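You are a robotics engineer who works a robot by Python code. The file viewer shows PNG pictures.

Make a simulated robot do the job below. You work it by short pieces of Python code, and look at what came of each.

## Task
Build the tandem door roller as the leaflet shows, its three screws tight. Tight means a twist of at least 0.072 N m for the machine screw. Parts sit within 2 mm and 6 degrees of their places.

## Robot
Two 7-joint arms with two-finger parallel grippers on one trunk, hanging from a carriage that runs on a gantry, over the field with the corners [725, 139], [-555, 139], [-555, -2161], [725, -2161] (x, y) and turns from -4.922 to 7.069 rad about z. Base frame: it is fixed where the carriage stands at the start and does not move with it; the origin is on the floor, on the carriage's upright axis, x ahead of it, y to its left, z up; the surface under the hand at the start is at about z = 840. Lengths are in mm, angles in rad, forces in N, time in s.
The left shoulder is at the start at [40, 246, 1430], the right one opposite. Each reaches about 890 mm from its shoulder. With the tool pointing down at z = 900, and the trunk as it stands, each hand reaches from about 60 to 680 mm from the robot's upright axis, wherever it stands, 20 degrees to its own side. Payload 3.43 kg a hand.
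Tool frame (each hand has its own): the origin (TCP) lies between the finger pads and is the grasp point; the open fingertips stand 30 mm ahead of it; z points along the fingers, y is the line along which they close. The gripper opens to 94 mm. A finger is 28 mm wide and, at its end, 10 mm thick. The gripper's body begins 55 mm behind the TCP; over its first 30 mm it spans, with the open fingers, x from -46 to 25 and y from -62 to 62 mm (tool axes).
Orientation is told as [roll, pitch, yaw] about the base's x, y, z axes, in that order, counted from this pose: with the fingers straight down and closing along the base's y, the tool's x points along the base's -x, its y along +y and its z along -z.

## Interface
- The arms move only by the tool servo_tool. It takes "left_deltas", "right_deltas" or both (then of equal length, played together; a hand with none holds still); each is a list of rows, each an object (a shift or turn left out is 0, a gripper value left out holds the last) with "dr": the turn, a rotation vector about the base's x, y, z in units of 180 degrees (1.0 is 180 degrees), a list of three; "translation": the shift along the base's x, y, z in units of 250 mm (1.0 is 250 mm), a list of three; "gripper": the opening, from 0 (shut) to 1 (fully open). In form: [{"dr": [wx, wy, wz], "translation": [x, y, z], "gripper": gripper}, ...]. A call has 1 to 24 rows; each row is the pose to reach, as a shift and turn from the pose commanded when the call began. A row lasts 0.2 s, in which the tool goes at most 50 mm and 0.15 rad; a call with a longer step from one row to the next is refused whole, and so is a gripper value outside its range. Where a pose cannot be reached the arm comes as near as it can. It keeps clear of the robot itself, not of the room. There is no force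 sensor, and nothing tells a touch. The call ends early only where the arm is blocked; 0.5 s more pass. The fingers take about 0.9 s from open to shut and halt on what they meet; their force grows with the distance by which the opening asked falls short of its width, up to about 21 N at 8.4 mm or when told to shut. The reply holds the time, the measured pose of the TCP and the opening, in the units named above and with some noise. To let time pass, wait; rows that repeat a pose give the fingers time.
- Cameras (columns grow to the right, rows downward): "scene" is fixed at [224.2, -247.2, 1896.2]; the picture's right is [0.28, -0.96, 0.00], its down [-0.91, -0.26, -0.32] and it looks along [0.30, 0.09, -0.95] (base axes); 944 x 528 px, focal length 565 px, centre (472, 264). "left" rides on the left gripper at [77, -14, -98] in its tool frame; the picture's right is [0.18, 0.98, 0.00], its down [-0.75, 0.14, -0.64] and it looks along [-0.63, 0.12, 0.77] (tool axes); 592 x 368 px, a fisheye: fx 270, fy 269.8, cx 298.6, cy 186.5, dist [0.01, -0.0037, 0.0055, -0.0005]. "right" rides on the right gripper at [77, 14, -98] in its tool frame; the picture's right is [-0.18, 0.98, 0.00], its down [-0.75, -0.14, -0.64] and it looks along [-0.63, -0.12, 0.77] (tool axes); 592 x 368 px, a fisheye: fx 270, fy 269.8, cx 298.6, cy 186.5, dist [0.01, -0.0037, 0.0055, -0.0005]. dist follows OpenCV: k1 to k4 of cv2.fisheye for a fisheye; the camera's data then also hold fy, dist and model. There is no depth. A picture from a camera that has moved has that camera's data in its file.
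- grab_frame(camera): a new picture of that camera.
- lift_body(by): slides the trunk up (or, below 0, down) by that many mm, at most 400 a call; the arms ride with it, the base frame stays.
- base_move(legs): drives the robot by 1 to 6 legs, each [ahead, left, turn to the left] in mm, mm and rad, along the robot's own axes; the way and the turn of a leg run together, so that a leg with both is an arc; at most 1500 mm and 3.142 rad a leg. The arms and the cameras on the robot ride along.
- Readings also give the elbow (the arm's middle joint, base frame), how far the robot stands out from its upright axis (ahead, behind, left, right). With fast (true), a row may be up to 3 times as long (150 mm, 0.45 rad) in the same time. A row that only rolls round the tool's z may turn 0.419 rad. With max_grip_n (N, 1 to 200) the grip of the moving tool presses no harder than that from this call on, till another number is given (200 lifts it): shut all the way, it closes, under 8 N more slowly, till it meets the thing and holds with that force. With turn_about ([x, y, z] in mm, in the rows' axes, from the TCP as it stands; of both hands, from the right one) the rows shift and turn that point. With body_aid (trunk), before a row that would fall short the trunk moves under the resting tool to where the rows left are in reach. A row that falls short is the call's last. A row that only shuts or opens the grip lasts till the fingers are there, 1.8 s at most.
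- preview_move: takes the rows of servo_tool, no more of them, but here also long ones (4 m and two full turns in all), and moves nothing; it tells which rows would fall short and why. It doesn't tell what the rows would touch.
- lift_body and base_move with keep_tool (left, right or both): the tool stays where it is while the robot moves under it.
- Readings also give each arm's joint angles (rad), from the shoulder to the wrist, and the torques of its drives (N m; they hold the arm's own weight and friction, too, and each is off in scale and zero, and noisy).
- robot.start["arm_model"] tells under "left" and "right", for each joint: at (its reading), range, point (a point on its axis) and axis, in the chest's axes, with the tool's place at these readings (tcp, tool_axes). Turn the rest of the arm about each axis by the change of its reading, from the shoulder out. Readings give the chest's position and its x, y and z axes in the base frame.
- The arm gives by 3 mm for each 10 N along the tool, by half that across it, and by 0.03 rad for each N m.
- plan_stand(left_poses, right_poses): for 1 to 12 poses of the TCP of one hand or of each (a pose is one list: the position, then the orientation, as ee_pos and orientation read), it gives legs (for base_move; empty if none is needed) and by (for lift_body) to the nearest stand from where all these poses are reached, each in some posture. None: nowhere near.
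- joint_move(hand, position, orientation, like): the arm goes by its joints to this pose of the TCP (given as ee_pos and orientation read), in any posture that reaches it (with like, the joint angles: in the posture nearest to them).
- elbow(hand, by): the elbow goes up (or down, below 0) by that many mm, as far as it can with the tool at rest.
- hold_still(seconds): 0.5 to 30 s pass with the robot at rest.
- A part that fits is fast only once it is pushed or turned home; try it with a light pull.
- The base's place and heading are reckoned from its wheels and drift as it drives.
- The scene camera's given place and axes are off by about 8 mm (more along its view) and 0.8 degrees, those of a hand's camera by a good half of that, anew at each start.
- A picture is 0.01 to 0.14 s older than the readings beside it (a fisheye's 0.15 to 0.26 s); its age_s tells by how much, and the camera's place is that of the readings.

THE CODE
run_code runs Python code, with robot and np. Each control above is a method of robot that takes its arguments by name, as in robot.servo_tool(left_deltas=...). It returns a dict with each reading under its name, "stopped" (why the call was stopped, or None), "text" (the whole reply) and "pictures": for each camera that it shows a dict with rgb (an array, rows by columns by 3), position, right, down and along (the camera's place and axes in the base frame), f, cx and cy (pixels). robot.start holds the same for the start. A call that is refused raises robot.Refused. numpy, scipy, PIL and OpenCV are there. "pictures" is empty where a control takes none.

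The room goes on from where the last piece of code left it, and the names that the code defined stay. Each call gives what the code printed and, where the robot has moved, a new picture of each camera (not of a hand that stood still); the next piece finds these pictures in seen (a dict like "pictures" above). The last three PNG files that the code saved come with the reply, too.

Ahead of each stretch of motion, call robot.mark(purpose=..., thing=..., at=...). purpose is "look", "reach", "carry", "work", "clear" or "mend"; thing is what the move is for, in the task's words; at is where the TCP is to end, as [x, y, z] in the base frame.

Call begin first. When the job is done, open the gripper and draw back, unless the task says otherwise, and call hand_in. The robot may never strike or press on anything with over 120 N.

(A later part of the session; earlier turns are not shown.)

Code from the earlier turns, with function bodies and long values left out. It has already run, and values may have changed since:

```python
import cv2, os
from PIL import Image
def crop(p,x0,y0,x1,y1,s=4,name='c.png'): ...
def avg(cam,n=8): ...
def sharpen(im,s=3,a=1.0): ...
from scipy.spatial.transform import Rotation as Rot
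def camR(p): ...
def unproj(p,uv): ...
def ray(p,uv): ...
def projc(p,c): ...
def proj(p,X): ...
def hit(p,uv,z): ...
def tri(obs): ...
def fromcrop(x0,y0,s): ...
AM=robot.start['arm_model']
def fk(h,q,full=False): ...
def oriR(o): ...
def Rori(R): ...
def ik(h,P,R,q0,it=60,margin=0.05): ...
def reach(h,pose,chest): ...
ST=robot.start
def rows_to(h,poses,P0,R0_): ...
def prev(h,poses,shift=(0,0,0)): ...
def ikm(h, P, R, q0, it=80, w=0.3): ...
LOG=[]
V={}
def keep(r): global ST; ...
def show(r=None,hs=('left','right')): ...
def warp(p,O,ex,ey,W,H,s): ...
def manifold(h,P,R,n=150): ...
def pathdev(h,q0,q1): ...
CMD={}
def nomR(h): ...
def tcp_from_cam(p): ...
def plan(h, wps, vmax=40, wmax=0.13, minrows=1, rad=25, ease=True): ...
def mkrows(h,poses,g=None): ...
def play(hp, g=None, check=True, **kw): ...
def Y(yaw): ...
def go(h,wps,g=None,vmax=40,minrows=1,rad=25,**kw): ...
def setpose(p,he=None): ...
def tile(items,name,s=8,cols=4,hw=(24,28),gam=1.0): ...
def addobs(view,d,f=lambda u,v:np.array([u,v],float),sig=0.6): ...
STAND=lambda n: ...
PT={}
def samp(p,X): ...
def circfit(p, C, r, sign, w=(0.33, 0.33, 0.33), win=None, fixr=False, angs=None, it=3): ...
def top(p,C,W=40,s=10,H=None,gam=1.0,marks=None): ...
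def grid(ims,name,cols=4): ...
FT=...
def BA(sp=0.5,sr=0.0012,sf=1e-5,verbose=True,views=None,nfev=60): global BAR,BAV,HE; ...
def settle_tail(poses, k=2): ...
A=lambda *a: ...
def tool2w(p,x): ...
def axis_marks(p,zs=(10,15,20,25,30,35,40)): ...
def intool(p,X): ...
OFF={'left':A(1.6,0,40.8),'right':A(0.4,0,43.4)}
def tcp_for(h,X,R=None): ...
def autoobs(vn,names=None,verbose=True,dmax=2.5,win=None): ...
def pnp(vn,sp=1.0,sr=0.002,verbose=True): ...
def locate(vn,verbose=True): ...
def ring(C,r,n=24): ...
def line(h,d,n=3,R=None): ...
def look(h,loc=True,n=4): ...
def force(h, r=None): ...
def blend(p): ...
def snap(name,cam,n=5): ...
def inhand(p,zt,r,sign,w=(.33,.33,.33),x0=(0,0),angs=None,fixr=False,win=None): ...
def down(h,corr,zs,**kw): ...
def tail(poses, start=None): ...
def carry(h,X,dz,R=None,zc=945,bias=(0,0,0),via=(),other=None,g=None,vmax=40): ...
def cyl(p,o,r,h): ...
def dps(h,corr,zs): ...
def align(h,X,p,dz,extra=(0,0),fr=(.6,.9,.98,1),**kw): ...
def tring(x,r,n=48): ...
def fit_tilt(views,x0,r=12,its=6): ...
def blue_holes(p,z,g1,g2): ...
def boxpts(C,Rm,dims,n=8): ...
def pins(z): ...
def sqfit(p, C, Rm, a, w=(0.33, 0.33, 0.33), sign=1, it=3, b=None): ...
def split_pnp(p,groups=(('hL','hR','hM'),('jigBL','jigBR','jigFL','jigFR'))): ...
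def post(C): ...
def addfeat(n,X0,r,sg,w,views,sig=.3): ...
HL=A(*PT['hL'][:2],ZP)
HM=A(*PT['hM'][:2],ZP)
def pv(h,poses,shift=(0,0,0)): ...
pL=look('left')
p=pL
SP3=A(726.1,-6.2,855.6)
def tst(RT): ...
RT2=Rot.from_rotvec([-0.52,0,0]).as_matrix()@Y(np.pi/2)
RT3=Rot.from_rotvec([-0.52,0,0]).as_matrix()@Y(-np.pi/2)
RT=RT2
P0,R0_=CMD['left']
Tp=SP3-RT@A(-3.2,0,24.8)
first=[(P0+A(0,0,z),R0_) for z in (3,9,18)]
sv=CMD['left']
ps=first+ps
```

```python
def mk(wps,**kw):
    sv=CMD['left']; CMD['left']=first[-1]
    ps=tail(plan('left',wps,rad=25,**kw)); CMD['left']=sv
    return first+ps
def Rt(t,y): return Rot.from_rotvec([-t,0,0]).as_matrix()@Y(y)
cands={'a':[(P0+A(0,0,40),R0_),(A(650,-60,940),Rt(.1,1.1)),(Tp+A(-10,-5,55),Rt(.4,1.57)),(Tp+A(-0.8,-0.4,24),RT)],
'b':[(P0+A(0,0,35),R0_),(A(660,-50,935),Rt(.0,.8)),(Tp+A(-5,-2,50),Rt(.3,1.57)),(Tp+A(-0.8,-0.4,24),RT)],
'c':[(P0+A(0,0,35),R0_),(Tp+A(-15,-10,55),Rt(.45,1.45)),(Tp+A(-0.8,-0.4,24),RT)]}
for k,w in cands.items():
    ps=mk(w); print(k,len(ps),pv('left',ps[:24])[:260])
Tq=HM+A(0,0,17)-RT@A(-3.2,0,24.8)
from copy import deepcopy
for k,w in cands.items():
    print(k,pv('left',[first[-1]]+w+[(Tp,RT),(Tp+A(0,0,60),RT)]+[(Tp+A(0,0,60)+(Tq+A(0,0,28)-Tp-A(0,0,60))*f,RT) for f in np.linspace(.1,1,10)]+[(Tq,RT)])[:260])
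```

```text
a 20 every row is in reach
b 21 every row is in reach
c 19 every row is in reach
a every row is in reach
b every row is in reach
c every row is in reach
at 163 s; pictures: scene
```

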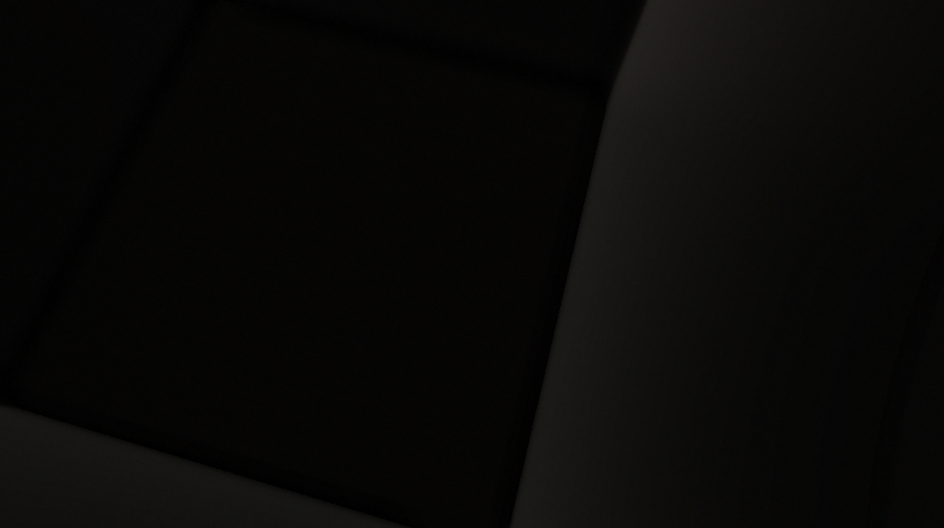

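```python
ps=mk(cands['c'])
play({'left':ps},{'left':[17.5]*5+[28]}); show(hs=['left'])
pL=look('left',loc=False); p=pL
tile([(p,proj(p,SP3),proj(p,np.r_[ring(SP3,6,36),ring(SP3-A(0,0,17),6,36)]))],'a.png',s=6,cols=1,hw=(60,50),gam=.8)
```

```text
t 167.8 stopped None chest [266.7, -201.6, 1520.9]
  left [724.1, 3.8, 903.2] [0.003, 0.52, 1.572] w 27.8 q [0.297, -0.113, 0.623, 0.983, -0.969, -1.358, 1.957] tau [11.85, 0.83, -2.46, 6.38, -0.39, 0.0, 0.12]
at 168 s; pictures: scene, left, a.png
```

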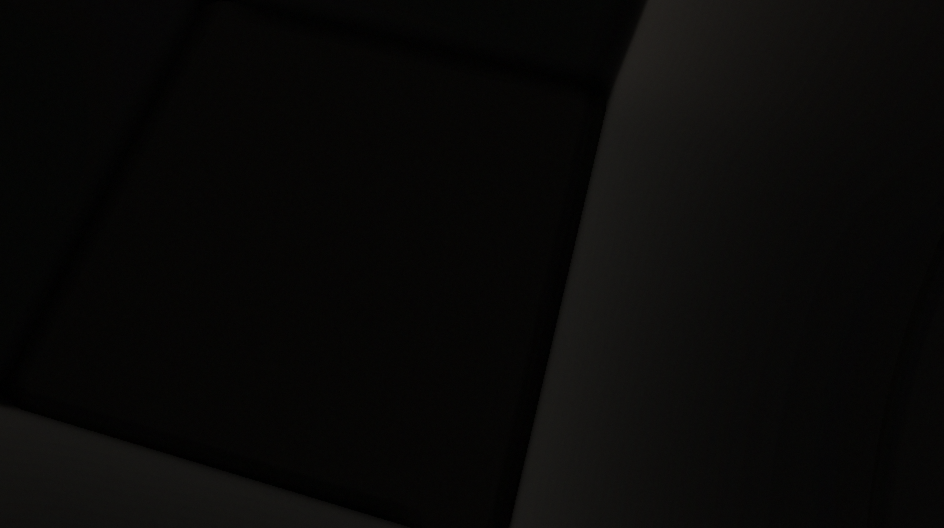

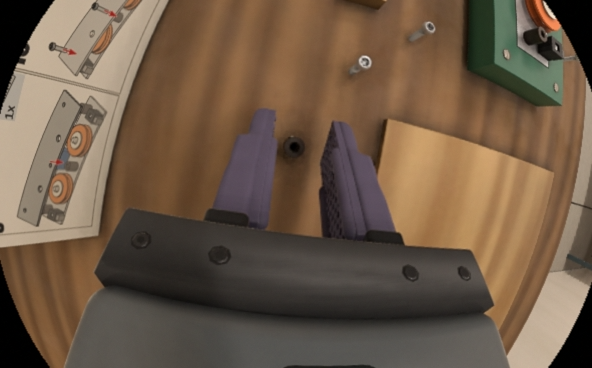

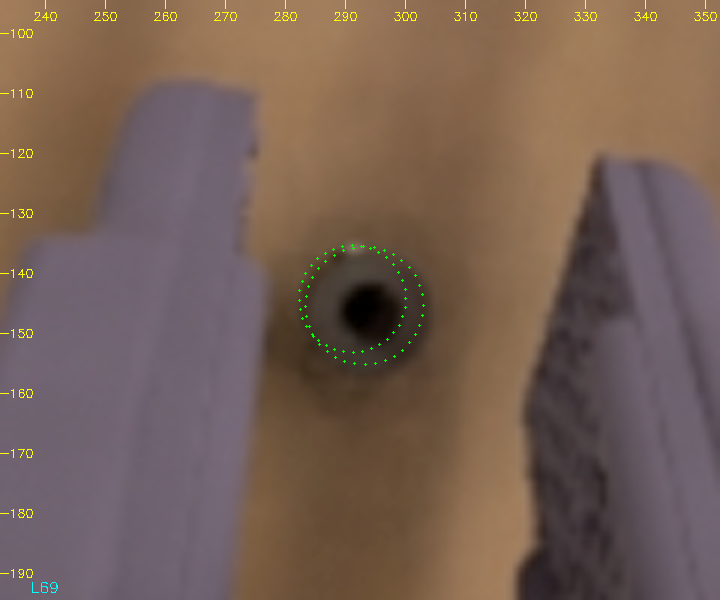

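```python
c=circfit(p,SP3+A(-.8,.6,0),6.2,1,w=(1,0,0)); print(c['C'],c['r'],c['inl'])
c2=circfit(p,SP3+A(-.8,.6,0),2.7,1); print(c2['C'],c2['r'],c2['inl'])
print(p['tcp'][0],CMD['left'][0])
X=c['C'].copy(); X[:2]=(c['C'][:2]+c2['C'][:2])/2
Tg=X-RT@A(-3.2,0,24.8); d=Tg-p['tcp'][0]; print(d)
print([ (l.get('kw'),l.get('max_grip_n')) for l in LOG[-3:]], LOG[-1].keys())
```

```text
[725.81  -5.45 855.6 ] 6.7480104903040745 0.8333333333333334
[725.24  -5.52 855.6 ] 3.088276125075183 0.9027777777777778
[725.76   3.51 903.66] [725.3    2.95 902.71]
[ -0.23   0.55 -24.95]
[(None, None), (None, None), (None, None)] dict_keys(['stopped', 'text', 'clock', 'left_ee_pos', 'left_orientation', 'left_gripper_width', 'left_joint angles', 'left_joint torques', 'left_elbow', 'right_ee_pos', 'right_orientation', 'right_gripper_width', 'right_joint angles', 'right_joint torques', 'right_elbow', "left joints allow a turn about the tool's z of", 'trunk travel left (down, up)', 'robot x, y, heading', 'stands out', 'chest position', 'chest axes', 'cmd'])
at 168 s; pictures: none, as the robot has not moved
```

```python
X=A(725.4,-5.5,855.7); Tg=X-RT@A(-3.2,0,24.8); d=Tg-p['tcp'][0]
robot.mark(purpose='reach',thing='spacer',at=Tg.tolist())
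P0=CMD['left'][0]
play({'left':[(P0+d*f,RT) for f in (.4,.75,.93,.99,1)]},{'left':[26,24,22,21,20]})
pL=look('left',loc=False); p=pL
c2=circfit(p,X,3.0,1); print(c2['C'],c2['r'],c2['inl'],'intool',intool(p,c2['C']))
tile([(p,proj(p,X),proj(p,np.r_[ring(c2['C'],6.5,36)]))],'a.png',s=6,cols=1,hw=(60,50),gam=.8); show(hs=['left'])
```

```text
[725.68  -5.99 855.7 ] 3.0909631699175697 0.9166666666666666 intool [-2.61  0.46 24.56]
t 169.8 stopped None chest [266.8, -201.5, 1520.9]
  left [725.4, 4.7, 878.1] [-0.005, 0.518, 1.565] w 19.5 q [0.3, -0.065, 0.552, 0.878, -0.869, -1.25, 1.885] tau [11.78, 1.06, -1.65, 6.16, -0.5, -0.1, 0.08]
at 170 s; pictures: scene, left, a.png
```

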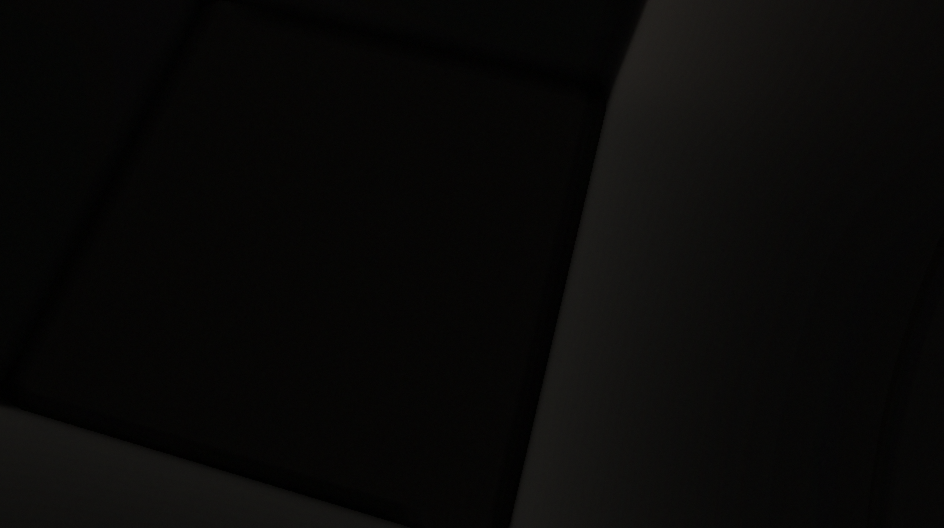

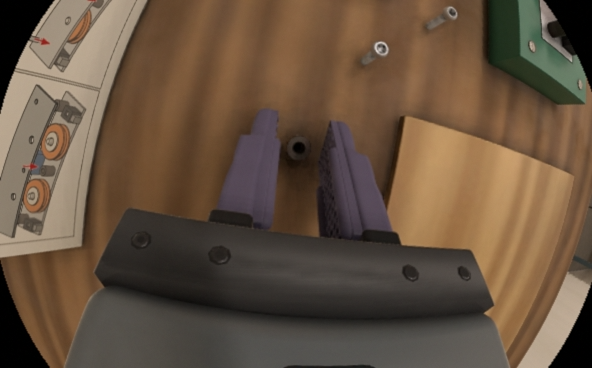

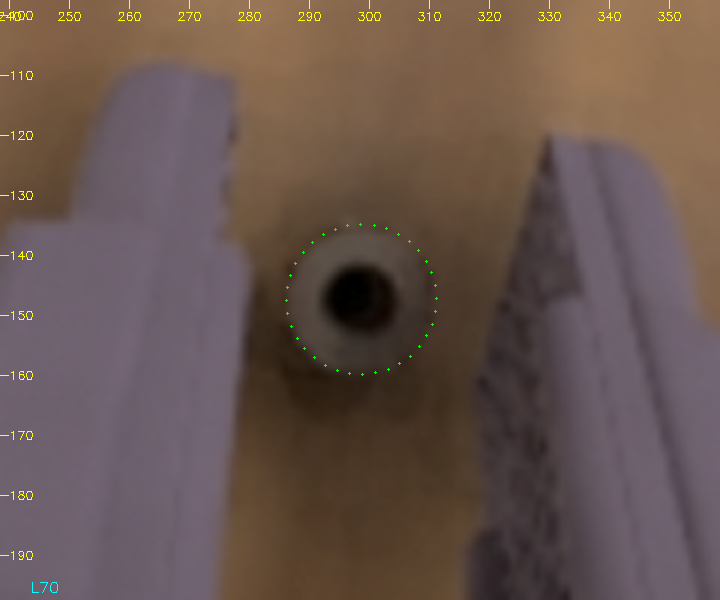

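```python
play({'left':[CMD['left']]*2},{'left':0},max_grip_n=14); show(hs=['left'])
pL=look('left',loc=False); p=pL
c2=circfit(p,X,3.0,1); print(c2['C'],c2['r'],c2['inl'],'intool',intool(p,c2['C']))
tile([(p,proj(p,X),proj(p,np.r_[ring(c2['C'],6.5,36)]))],'a.png',s=6,cols=1,hw=(60,50),gam=.8)
```

```text
t 171.0 stopped None chest [266.7, -201.5, 1520.9]
  left [725.3, 4.6, 878.0] [-0.005, 0.518, 1.565] w 11.8 q [0.3, -0.065, 0.55, 0.878, -0.869, -1.248, 1.885] tau [12.58, 1.62, -1.62, 5.92, -0.48, -0.08, 0.06]
[725.33  -6.91 855.7 ] 2.3462146974074747 0.5 intool [-2.07  0.9  24.86]
at 171 s; pictures: scene, left, a.png
```

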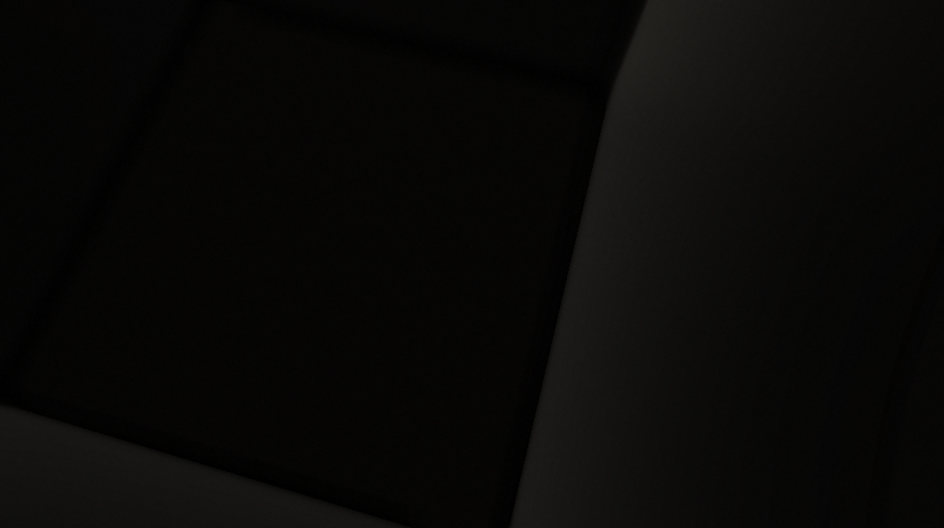

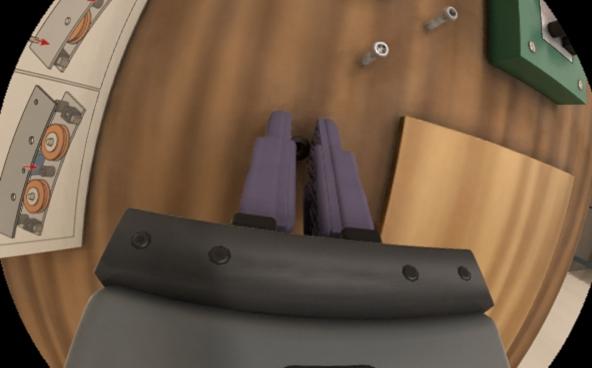

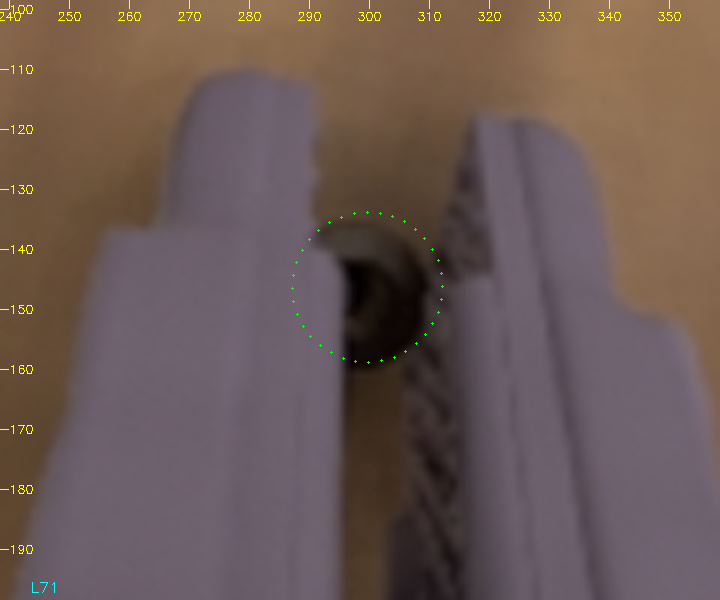

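```python
OFF['left']=A(-2.6,0.1,24.6); XM=HM+A(0,0,16.7)
robot.mark(purpose='carry',thing='spacer',at=tcp_for('left',XM).tolist())
FT.pop('hM',None)
pL,e=carry('left',XM,10,zc=946,bias=(-0.8,-0.4,-0.8)); p=pL
tile([(p,proj(p,XM),proj(p,np.r_[ring(tool2w(p,OFF['left']),6.5,36),ring(tool2w(p,OFF['left']),3,16)])),(p,proj(p,XM),proj(p,np.r_[ring(HM,2,12),ring(HM,6.5,24)]))],'a.png',s=6,cols=2,hw=(50,50),gam=.7)
```

```text
t 174.7 stopped None chest [266.7, -201.5, 1520.2]
  left [529.0, -201.6, 920.6] [-0.003, 0.515, 1.567] w 11.8 q [-0.307, -0.051, -0.209, 1.623, -0.902, -1.054, 2.602] tau [2.14, -3.38, -2.1, 7.76, -0.2, 0.15, 0.12]
L72 n 7 ['b2a', 'b2b', 'b3a', 'b3b', 'jigFR', 'waR', 'scr1'] rms 0.19 tcp [ 530.02 -201.47  922.56] ori(mrad) [  -4.61  517.45 1569.52] d [0.41 0.41 0.9 ]
err [-0.41 -0.29 10.99] cmd-vis [-0.29 -0.05 -1.82]
at 175 s; pictures: scene, left, a.png
```

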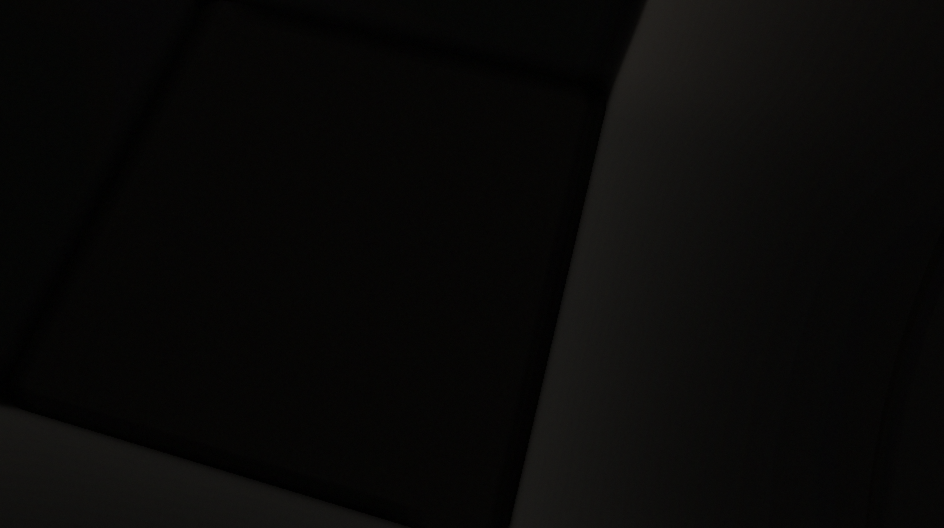

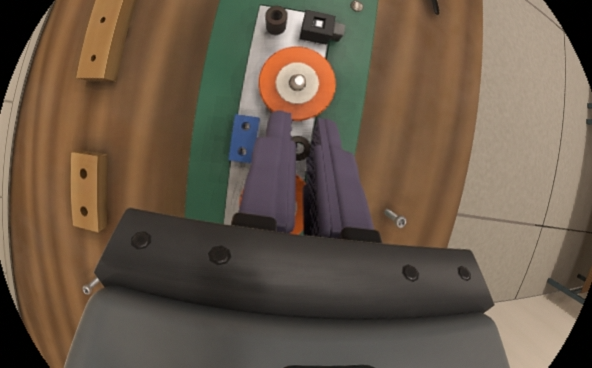

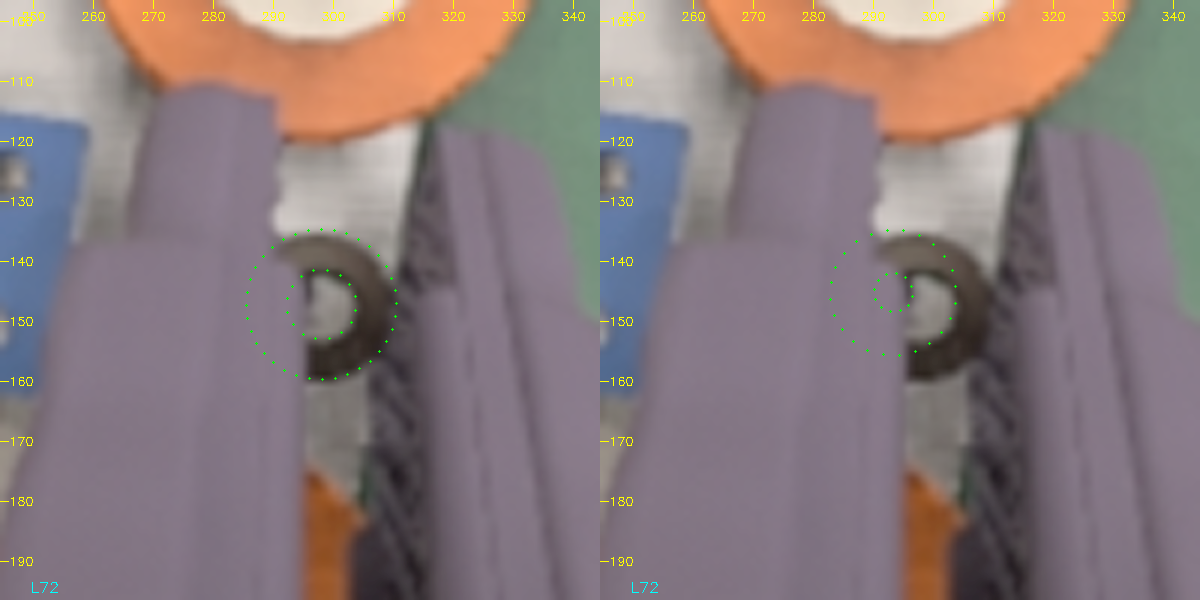

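```python
OFF['left']=A(-2.8,0.1,24.5)
down('left',(0.25,0.0),[4.5,8,9.4,9.75,9.8]); show(hs=['left'])
pL=look('left'); p=pL; e=tool2w(pL,OFF['left'])-XM; print('err',e,'cmd-vis',CMD['left'][0]-pL['tcp'][0])
tile([(p,proj(p,XM),proj(p,np.r_[ring(XM,6.5,36),ring(XM,3,16)])),(p,proj(p,XM))],'a.png',s=6,cols=2,hw=(50,50),gam=.7)
```

```text
t 175.8 stopped None chest [266.7, -201.5, 1520.2]
  left [529.7, -199.8, 911.5] [-0.003, 0.515, 1.567] w 11.8 q [-0.297, -0.04, -0.222, 1.59, -0.867, -1.03, 2.576] tau [1.87, -3.29, -1.81, 7.6, -0.14, 0.21, 0.09]
L73 n 6 ['b2a', 'b2b', 'b3a', 'b3b', 'waR', 'scr1'] rms 0.07 tcp [ 530.82 -200.96  912.28] ori(mrad) [  -4.3   517.6  1569.82] d [ 0.57 -0.26  0.09]
err [0.38 0.44 0.7 ] cmd-vis [-0.83 -0.56 -1.34]
at 176 s; pictures: scene, left, a.png
```

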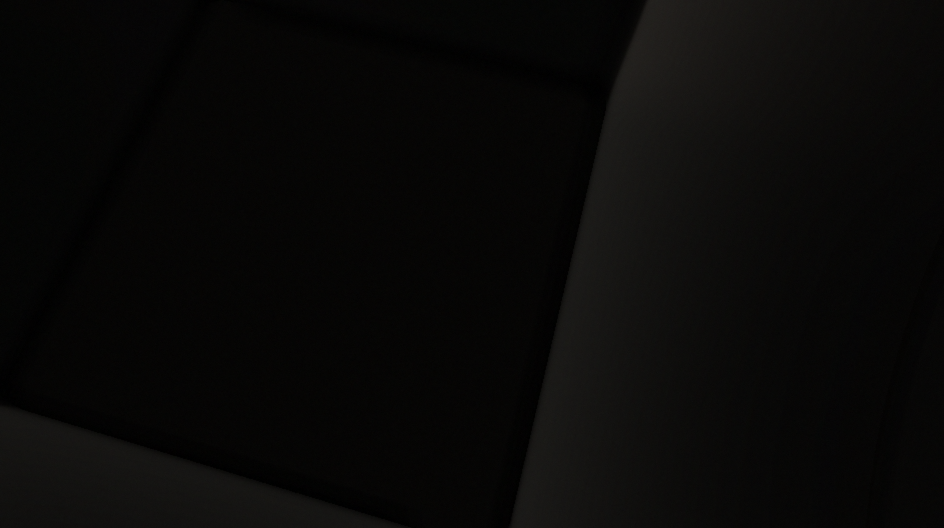

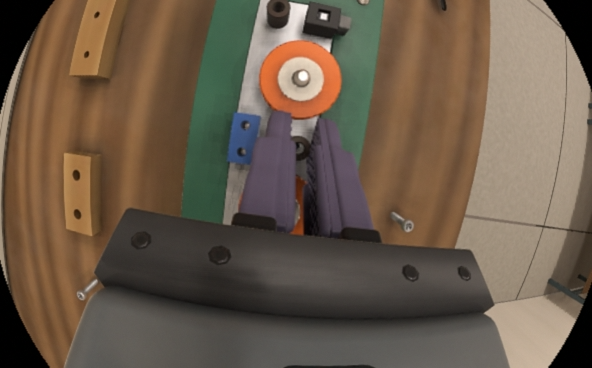

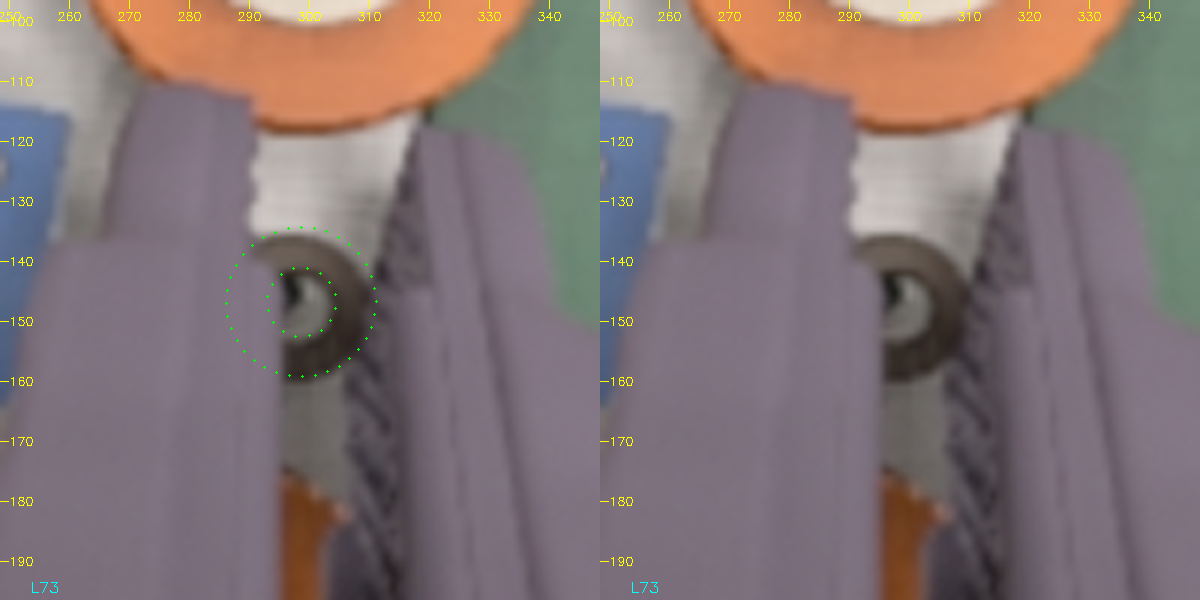

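```python
down('left',(-0.35,-0.35),[0.5,1.0,1.1,1.1]); show(hs=['left'])
pL=look('left'); p=pL; e=tool2w(pL,OFF['left'])-XM; print('err',e,'cmd-vis',CMD['left'][0]-pL['tcp'][0])
tile([(p,proj(p,XM),proj(p,np.r_[ring(XM,6.5,36),ring(XM,3,16)])),(p,proj(p,XM))],'a.png',s=6,cols=2,hw=(50,50),gam=.7)
```

```text
t 176.7 stopped None chest [266.7, -201.5, 1520.2]
  left [530.0, -200.2, 911.1] [-0.003, 0.52, 1.568] w 11.8 q [-0.297, -0.04, -0.22, 1.587, -0.867, -1.025, 2.573] tau [1.3, -2.72, -1.22, 5.54, 0.26, -0.26, 0.1]
L74 n 6 ['b2a', 'b2b', 'b3a', 'b3b', 'waR', 'scr1'] rms 0.06 tcp [ 530.86 -201.24  911.77] ori(mrad) [  -4.72  521.76 1568.45] d [ 0.43 -0.42  0.16]
err [0.41 0.07 0.23] cmd-vis [-1.22 -0.63 -1.93]
at 177 s; pictures: scene, a.png
```

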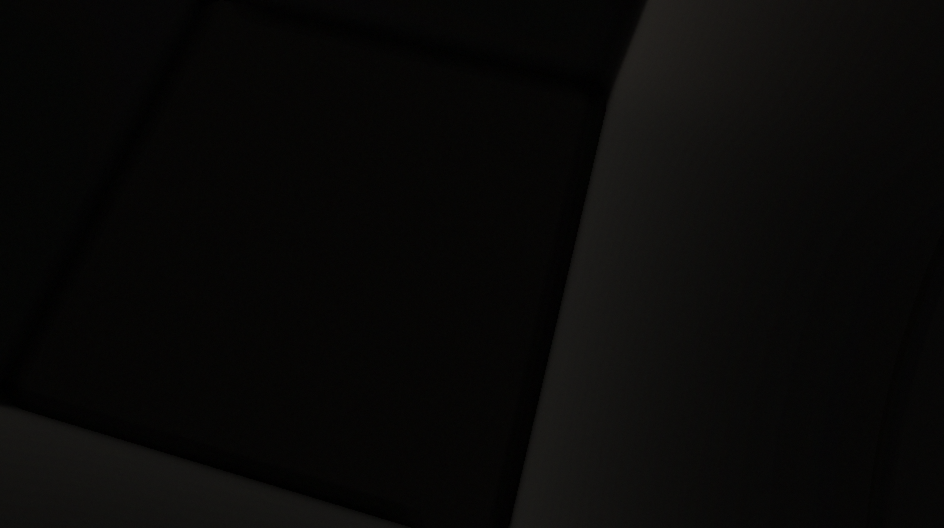

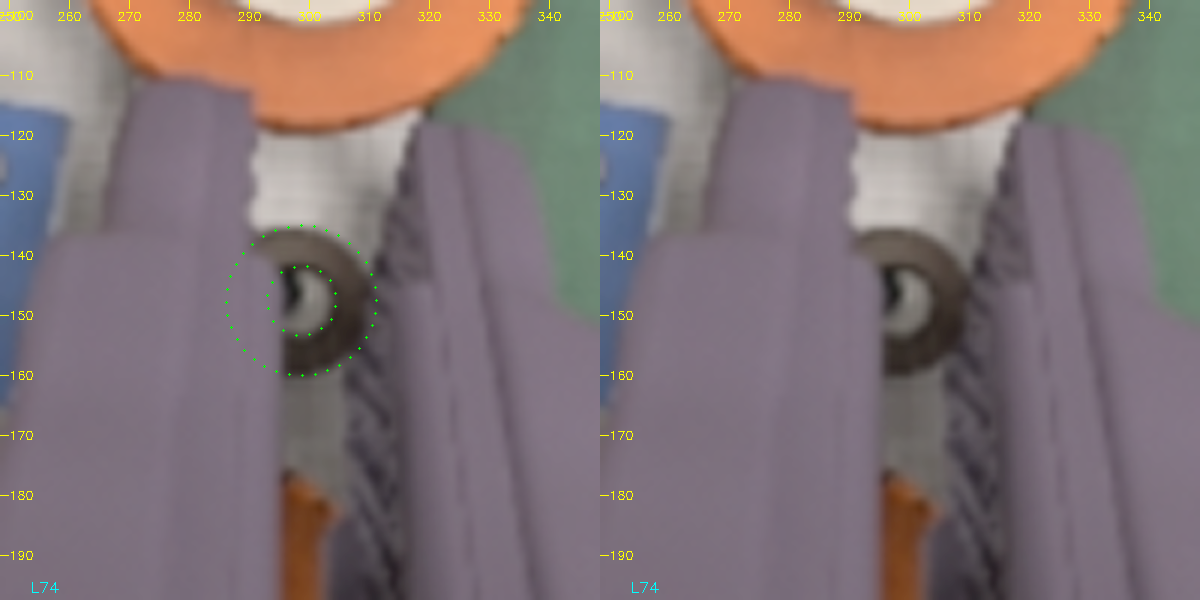

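```python
robot.mark(purpose='clear',thing='spacer',at=(CMD['left'][0]+A(0,0,35)).tolist())
play({'left':[CMD['left']]*3},{'left':17.0}); show()
pL=look('left'); p=pL
c2=circfit(p,XM,6.4,1,angs=np.linspace(np.pi*.55,np.pi*1.45,40),fixr=True); print(c2['C']-XM,c2['inl'])
pR=look('right'); 
for n in ['cov_a1','cov_a2','cov_h1','cov_h2','cov_m']:
    print(n,FT[n],proj(pR,PT[n]))
tile([(p,proj(p,XM),proj(p,np.r_[ring(XM,6.5,36),ring(XM,3,16)])),(p,proj(p,XM))],'a.png',s=6,cols=2,hw=(50,50),gam=.7)
Image.fromarray(cv2.resize(pR['rgb'],None,fx=2,fy=2,interpolation=cv2.INTER_CUBIC)).save('b.png'); print(pR['tcp'][0],CMD['right'][0], ST['trunk travel left (down, up)'])
```

```text
t 177.7 stopped None chest [266.7, -201.5, 1520.1]
  left [530.8, -201.8, 909.0] [-0.003, 0.52, 1.568] w 17.0 q [-0.295, -0.038, -0.223, 1.58, -0.86, -1.021, 2.567] tau [2.27, -3.25, -1.96, 7.56, -0.19, 0.19, 0.1]
  right [811.1, -477.0, 887.2] [0.0, 0.001, -0.419] w 59.6 q [0.915, 0.209, -1.354, 0.291, -0.965, -0.216, 1.936] tau [20.5, 0.73, 2.02, 0.11, -0.09, 0.15, -0.02]
L75 n 6 ['b2a', 'b2b', 'b3a', 'b3b', 'waR', 'scr1'] rms 0.07 tcp [ 530.9  -201.37  909.49] ori(mrad) [  -5.25  521.72 1568.49] d [0.16 0.22 0.04]
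[0.23 0.22 0.  ] 0.925
R39 n 2 ['cov_a2', 'cov_h2'] rms 0.05 tcp [ 812.25 -478.49  887.43] ori(mrad) [   0.06    1.04 -418.61] d [ 0.29  0.04 -0.12]
cov_a1 (3.9, 1) [295.94  84.82]
cov_a2 (3.9, 1) [315.85 184.9 ]
cov_h1 (2.2, 1) [245.36  25.96]
cov_h2 (2.2, 1) [298.93 224.53]
cov_m (2.2, 1) [315.3  138.67]
[ 812.25 -478.49  887.43] [ 810.33 -476.92  888.  ] [-674.0, 107.0]
at 178 s; pictures: scene, left, a.png, b.png
```

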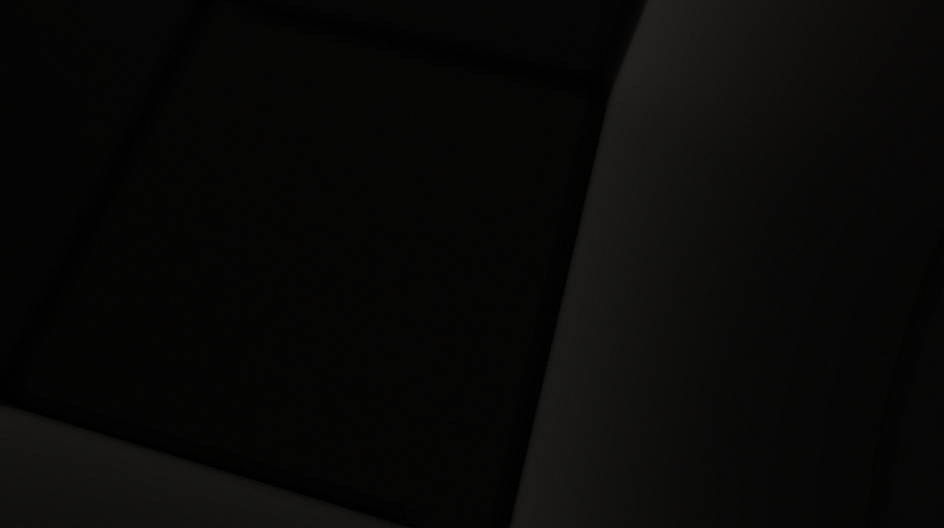

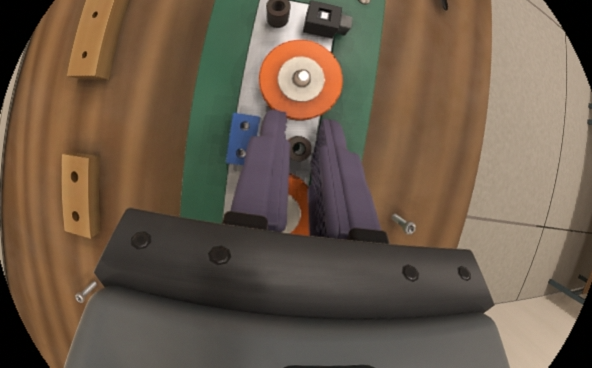

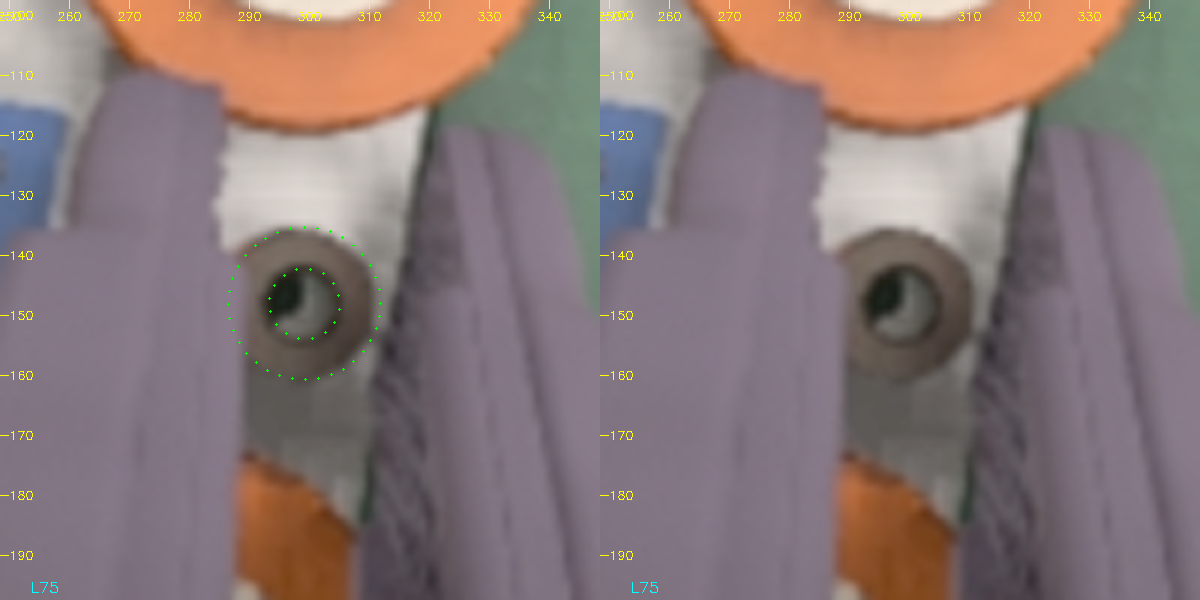

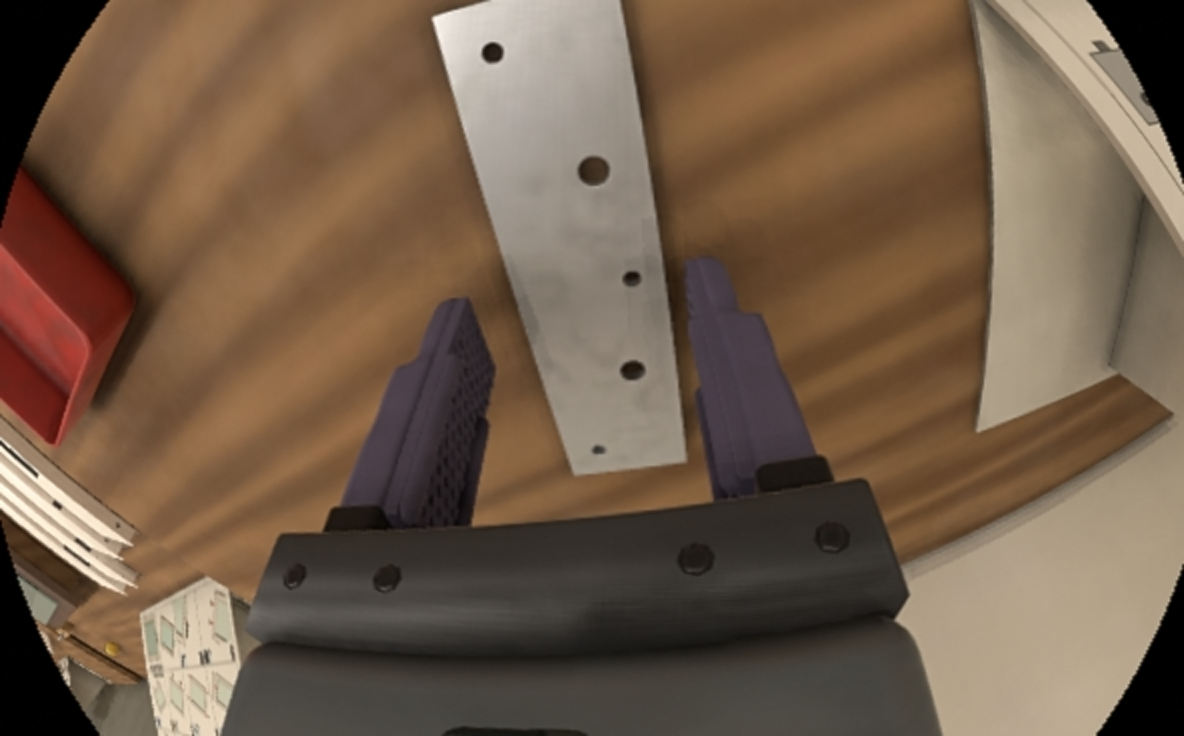

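```python
P0,R0_=CMD['left']; RS=Y(np.pi/2)
S3=A(694.6,-64.2,867.0)
robot.mark(purpose='reach',thing='cover plate (right hand), screw (left hand)',at=[811.3,-476.9,870])
first=[(P0+A(0,0,z),R0_) for z in (3,9,18)]
psL=mk([(P0+A(0,0,36),R0_),(S3+A(-12,-10,72),Rt(.08,np.pi/2)),(S3+A(-.6,-.3,26+19),RS)])
PR0,RR=CMD['right']; d=A(-0.6,1.1,-17.9)
psR=[(PR0,RR)]*6+[(PR0+d*f,RR) for f in (.15,.4,.62,.78,.88,.95,.985,1)]
print(len(psL))
play({'left':psL,'right':psR},{'left':[17]*5+[22],'right':60}); show()
pL=look('left'); pR=look('right')
tile([(pL,proj(pL,S3),proj(pL,np.r_[ring(S3,4,24),ring(S3-A(0,0,28),2,12)]))],'a.png',s=8,cols=1,hw=(40,40),gam=.8)
```

```text
14
t 182.4 stopped None chest [266.8, -201.6, 1520.7]
  left [694.2, -65.1, 912.6] [0.003, 0.006, 1.569] w 21.9 q [0.152, 0.091, -0.293, 1.3, -0.737, -1.37, 2.573] tau [10.18, -1.72, 0.98, 7.84, 0.18, -0.32, 0.11]
  right [809.7, -476.0, 870.8] [-0.001, -0.004, -0.419] w 59.6 q [0.806, 0.176, -0.754, 0.213, -0.791, -0.616, 1.442] tau [19.99, 1.35, 1.95, 3.89, 0.0, 0.14, -0.01]
L76 n 1 ['jigBL'] rms 0.04 tcp [695.46 -65.75 912.44] ori(mrad) [   2.71    6.02 1569.36] d [ 0.4  -0.69 -0.52]
R40 n 1 ['cov_a2'] rms 0.01 tcp [ 810.67 -476.49  870.18] ori(mrad) [  -0.91   -4.08 -418.91] d [0.61 0.5  0.26]
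at 182 s; pictures: scene, right, left, a.png
```

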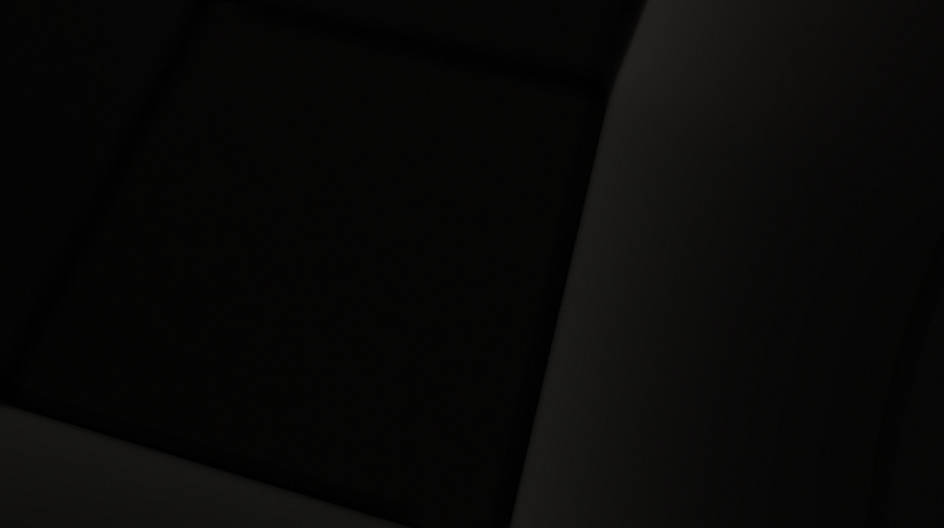

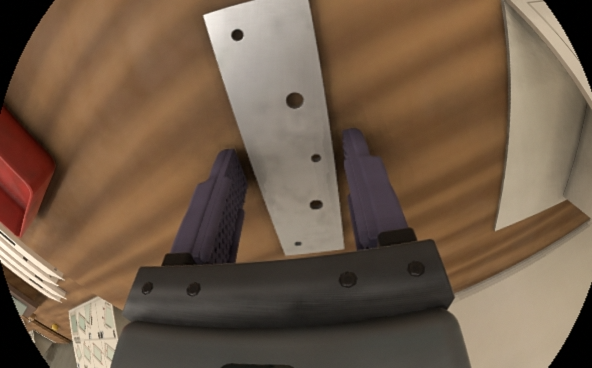

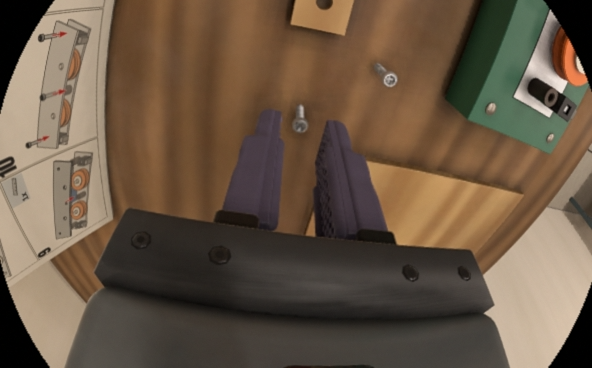

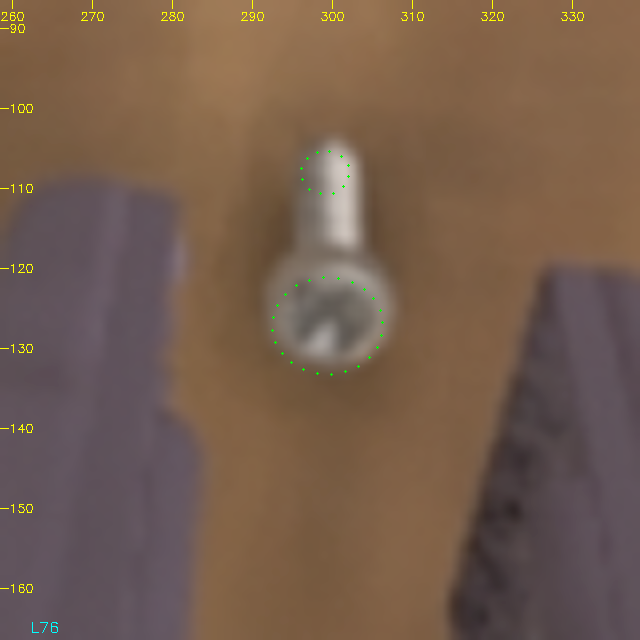

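```python
COV=['cov_h1','cov_a1','cov_m','cov_a2','cov_h2']; COVR=dict(cov_h1=2.8,cov_a1=3.9,cov_m=2.8,cov_a2=3.9,cov_h2=2.8)
for p in (V['R39'],pR):
  for n in COV:
    c=circfit(p,PT[n],COVR[n],1); print(p['name'],n,c['C']-PT[n],'r %.2f inl %.2f'%(c['r'],c['inl']),'tool',intool(p,c['C']))
ims=[]
for vn in ['L69','L70','L76']:
    ims.append(top(V[vn],S3,W=24,s=16,gam=.9))
for vn in ['L69','L70','L76']:
    ims.append(top(V[vn],S3-A(0,0,28),W=24,s=16,gam=.9))
grid(ims,'a.png',3)
crop(pR,200,100,400,220,6,'b.png')
```

```text
R39 cov_h1 [0.15 0.19 0.  ] r 2.80 inl 1.00 tool [75.35 -8.63 46.06]
R39 cov_a1 [0.31 0.12 0.  ] r 4.33 inl 1.00 tool [37.27 10.31 45.7 ]
R39 cov_m [ 0.31 -0.08  0.  ] r 2.72 inl 1.00 tool [ 1.14 15.18 45.69]
R39 cov_a2 [0.01 0.04 0.  ] r 4.28 inl 1.00 tool [-34.62  10.08  45.37]
R39 cov_h2 [-0.02 -0.06  0.  ] r 2.51 inl 1.00 tool [-72.54  -9.05  45.4 ]
R40 cov_h1 [-0.2   0.03  0.  ] r 2.83 inl 1.00 tool [ 73.5  -10.1   28.44]
R40 cov_a1 [0.1  0.04 0.  ] r 4.35 inl 1.00 tool [35.33  8.98 28.26]
R40 cov_m [ 0.32 -0.1   0.  ] r 2.71 inl 1.00 tool [-0.97 14.01 28.43]
R40 cov_a2 [-0.01 -0.01  0.  ] r 4.19 inl 1.00 tool [-36.72   8.89  28.3 ]
R40 cov_h2 [ 0.21 -0.4   0.  ] r 2.45 inl 1.00 tool [-74.98 -10.39  28.54]
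at 182 s; pictures: a.png, b.png
```

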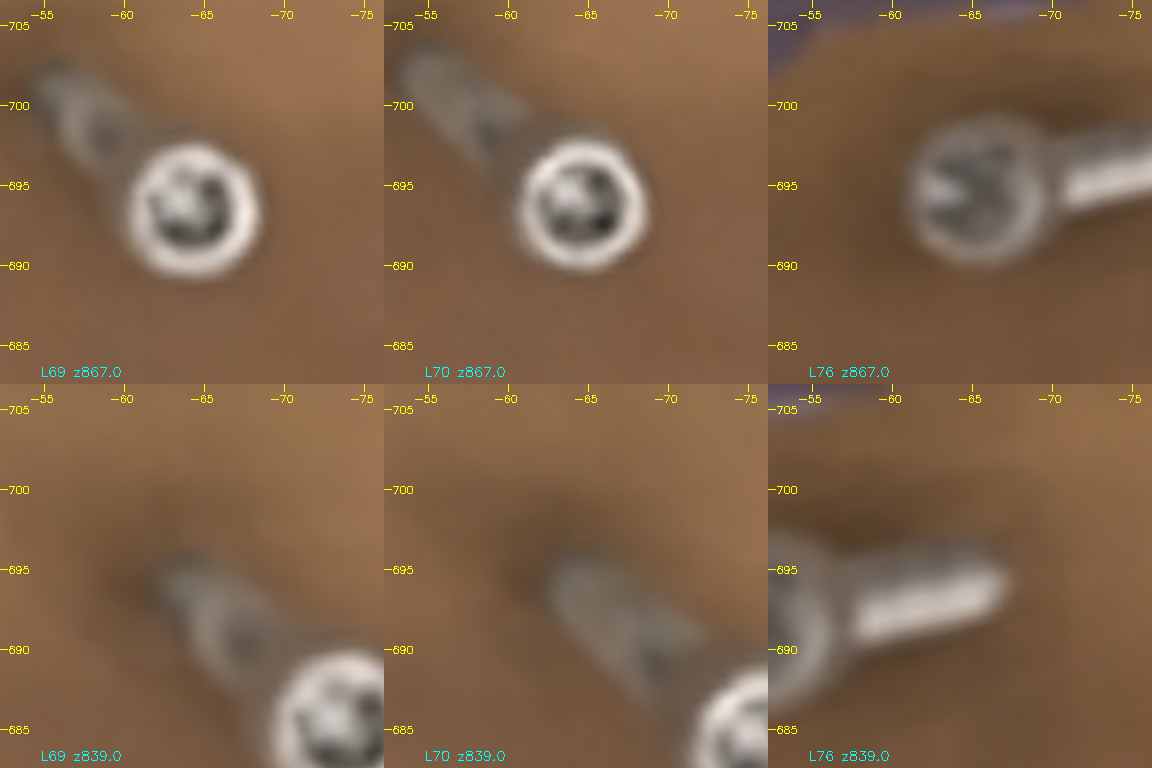

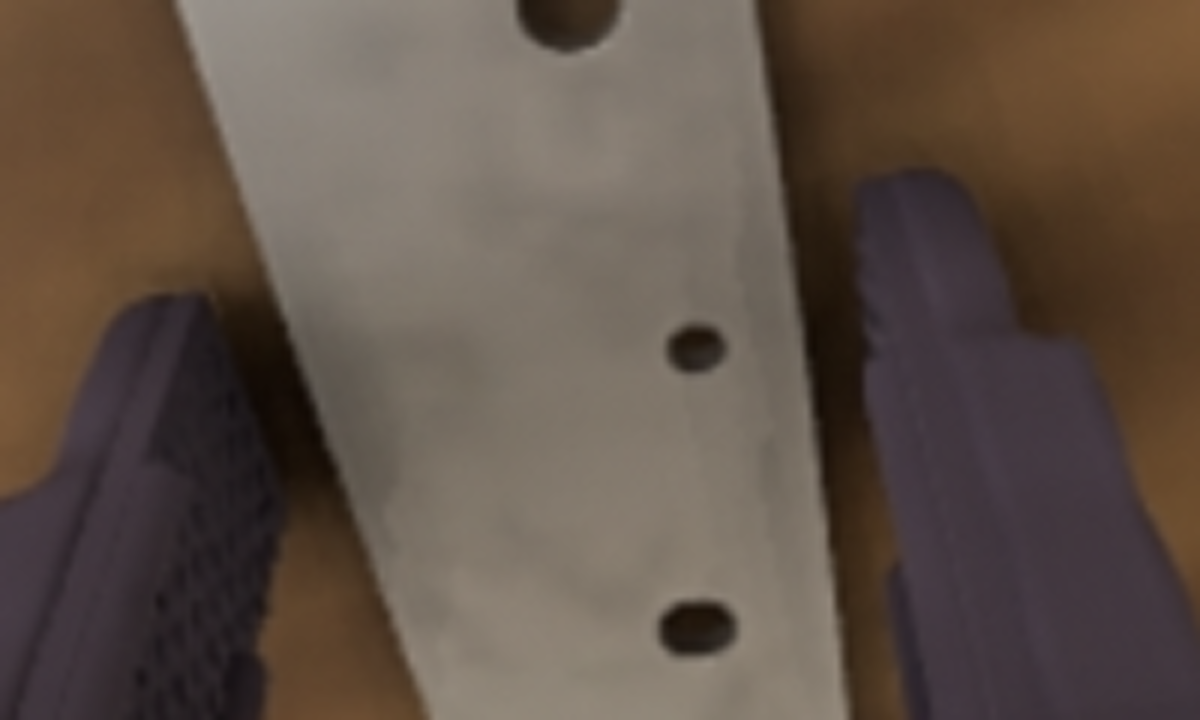

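```python
robot.mark(purpose='reach',thing='cover plate',at=[811,-476.7,870])
P0,RR=CMD['right']
play({'right':[(P0-A(0,0,.4),RR)]*3},{'right':[52,0,0]},max_grip_n=200); show(hs=['right'])
pR=look('right',loc=False)
for n in COV:
    c=circfit(pR,PT[n],COVR[n],1,win=2.); print(n,c['C']-PT[n],'r %.2f inl %.2f'%(c['r'],c['inl']),'tool',intool(pR,c['C']))
crop(pR,200,100,400,220,6,'b.png')
```

```text
t 183.7 stopped None chest [267.0, -201.5, 1520.4]
  right [810.9, -475.5, 870.1] [-0.001, -0.002, -0.419] w 46.8 q [0.803, 0.176, -0.735, 0.216, -0.785, -0.63, 1.426] tau [17.8, 1.8, 0.69, 3.48, -0.04, 0.15, 0.1]
cov_h1 [-0.42 -0.41  0.  ] r 2.83 inl 1.00 tool [ 73.83 -10.63  27.99]
cov_a1 [-0.17 -0.35  0.  ] r 4.34 inl 1.00 tool [35.73  8.49 27.72]
cov_m [-0.09 -0.5   0.  ] r 2.69 inl 1.00 tool [-0.44 13.44 27.82]
cov_a2 [-0.52 -0.32  0.  ] r 4.17 inl 0.90 tool [-36.08   8.36  27.61]
cov_h2 [-0.53 -0.46  0.  ] r 2.49 inl 0.99 tool [-74.03 -10.78  27.78]
at 184 s; pictures: scene, right, b.png
```

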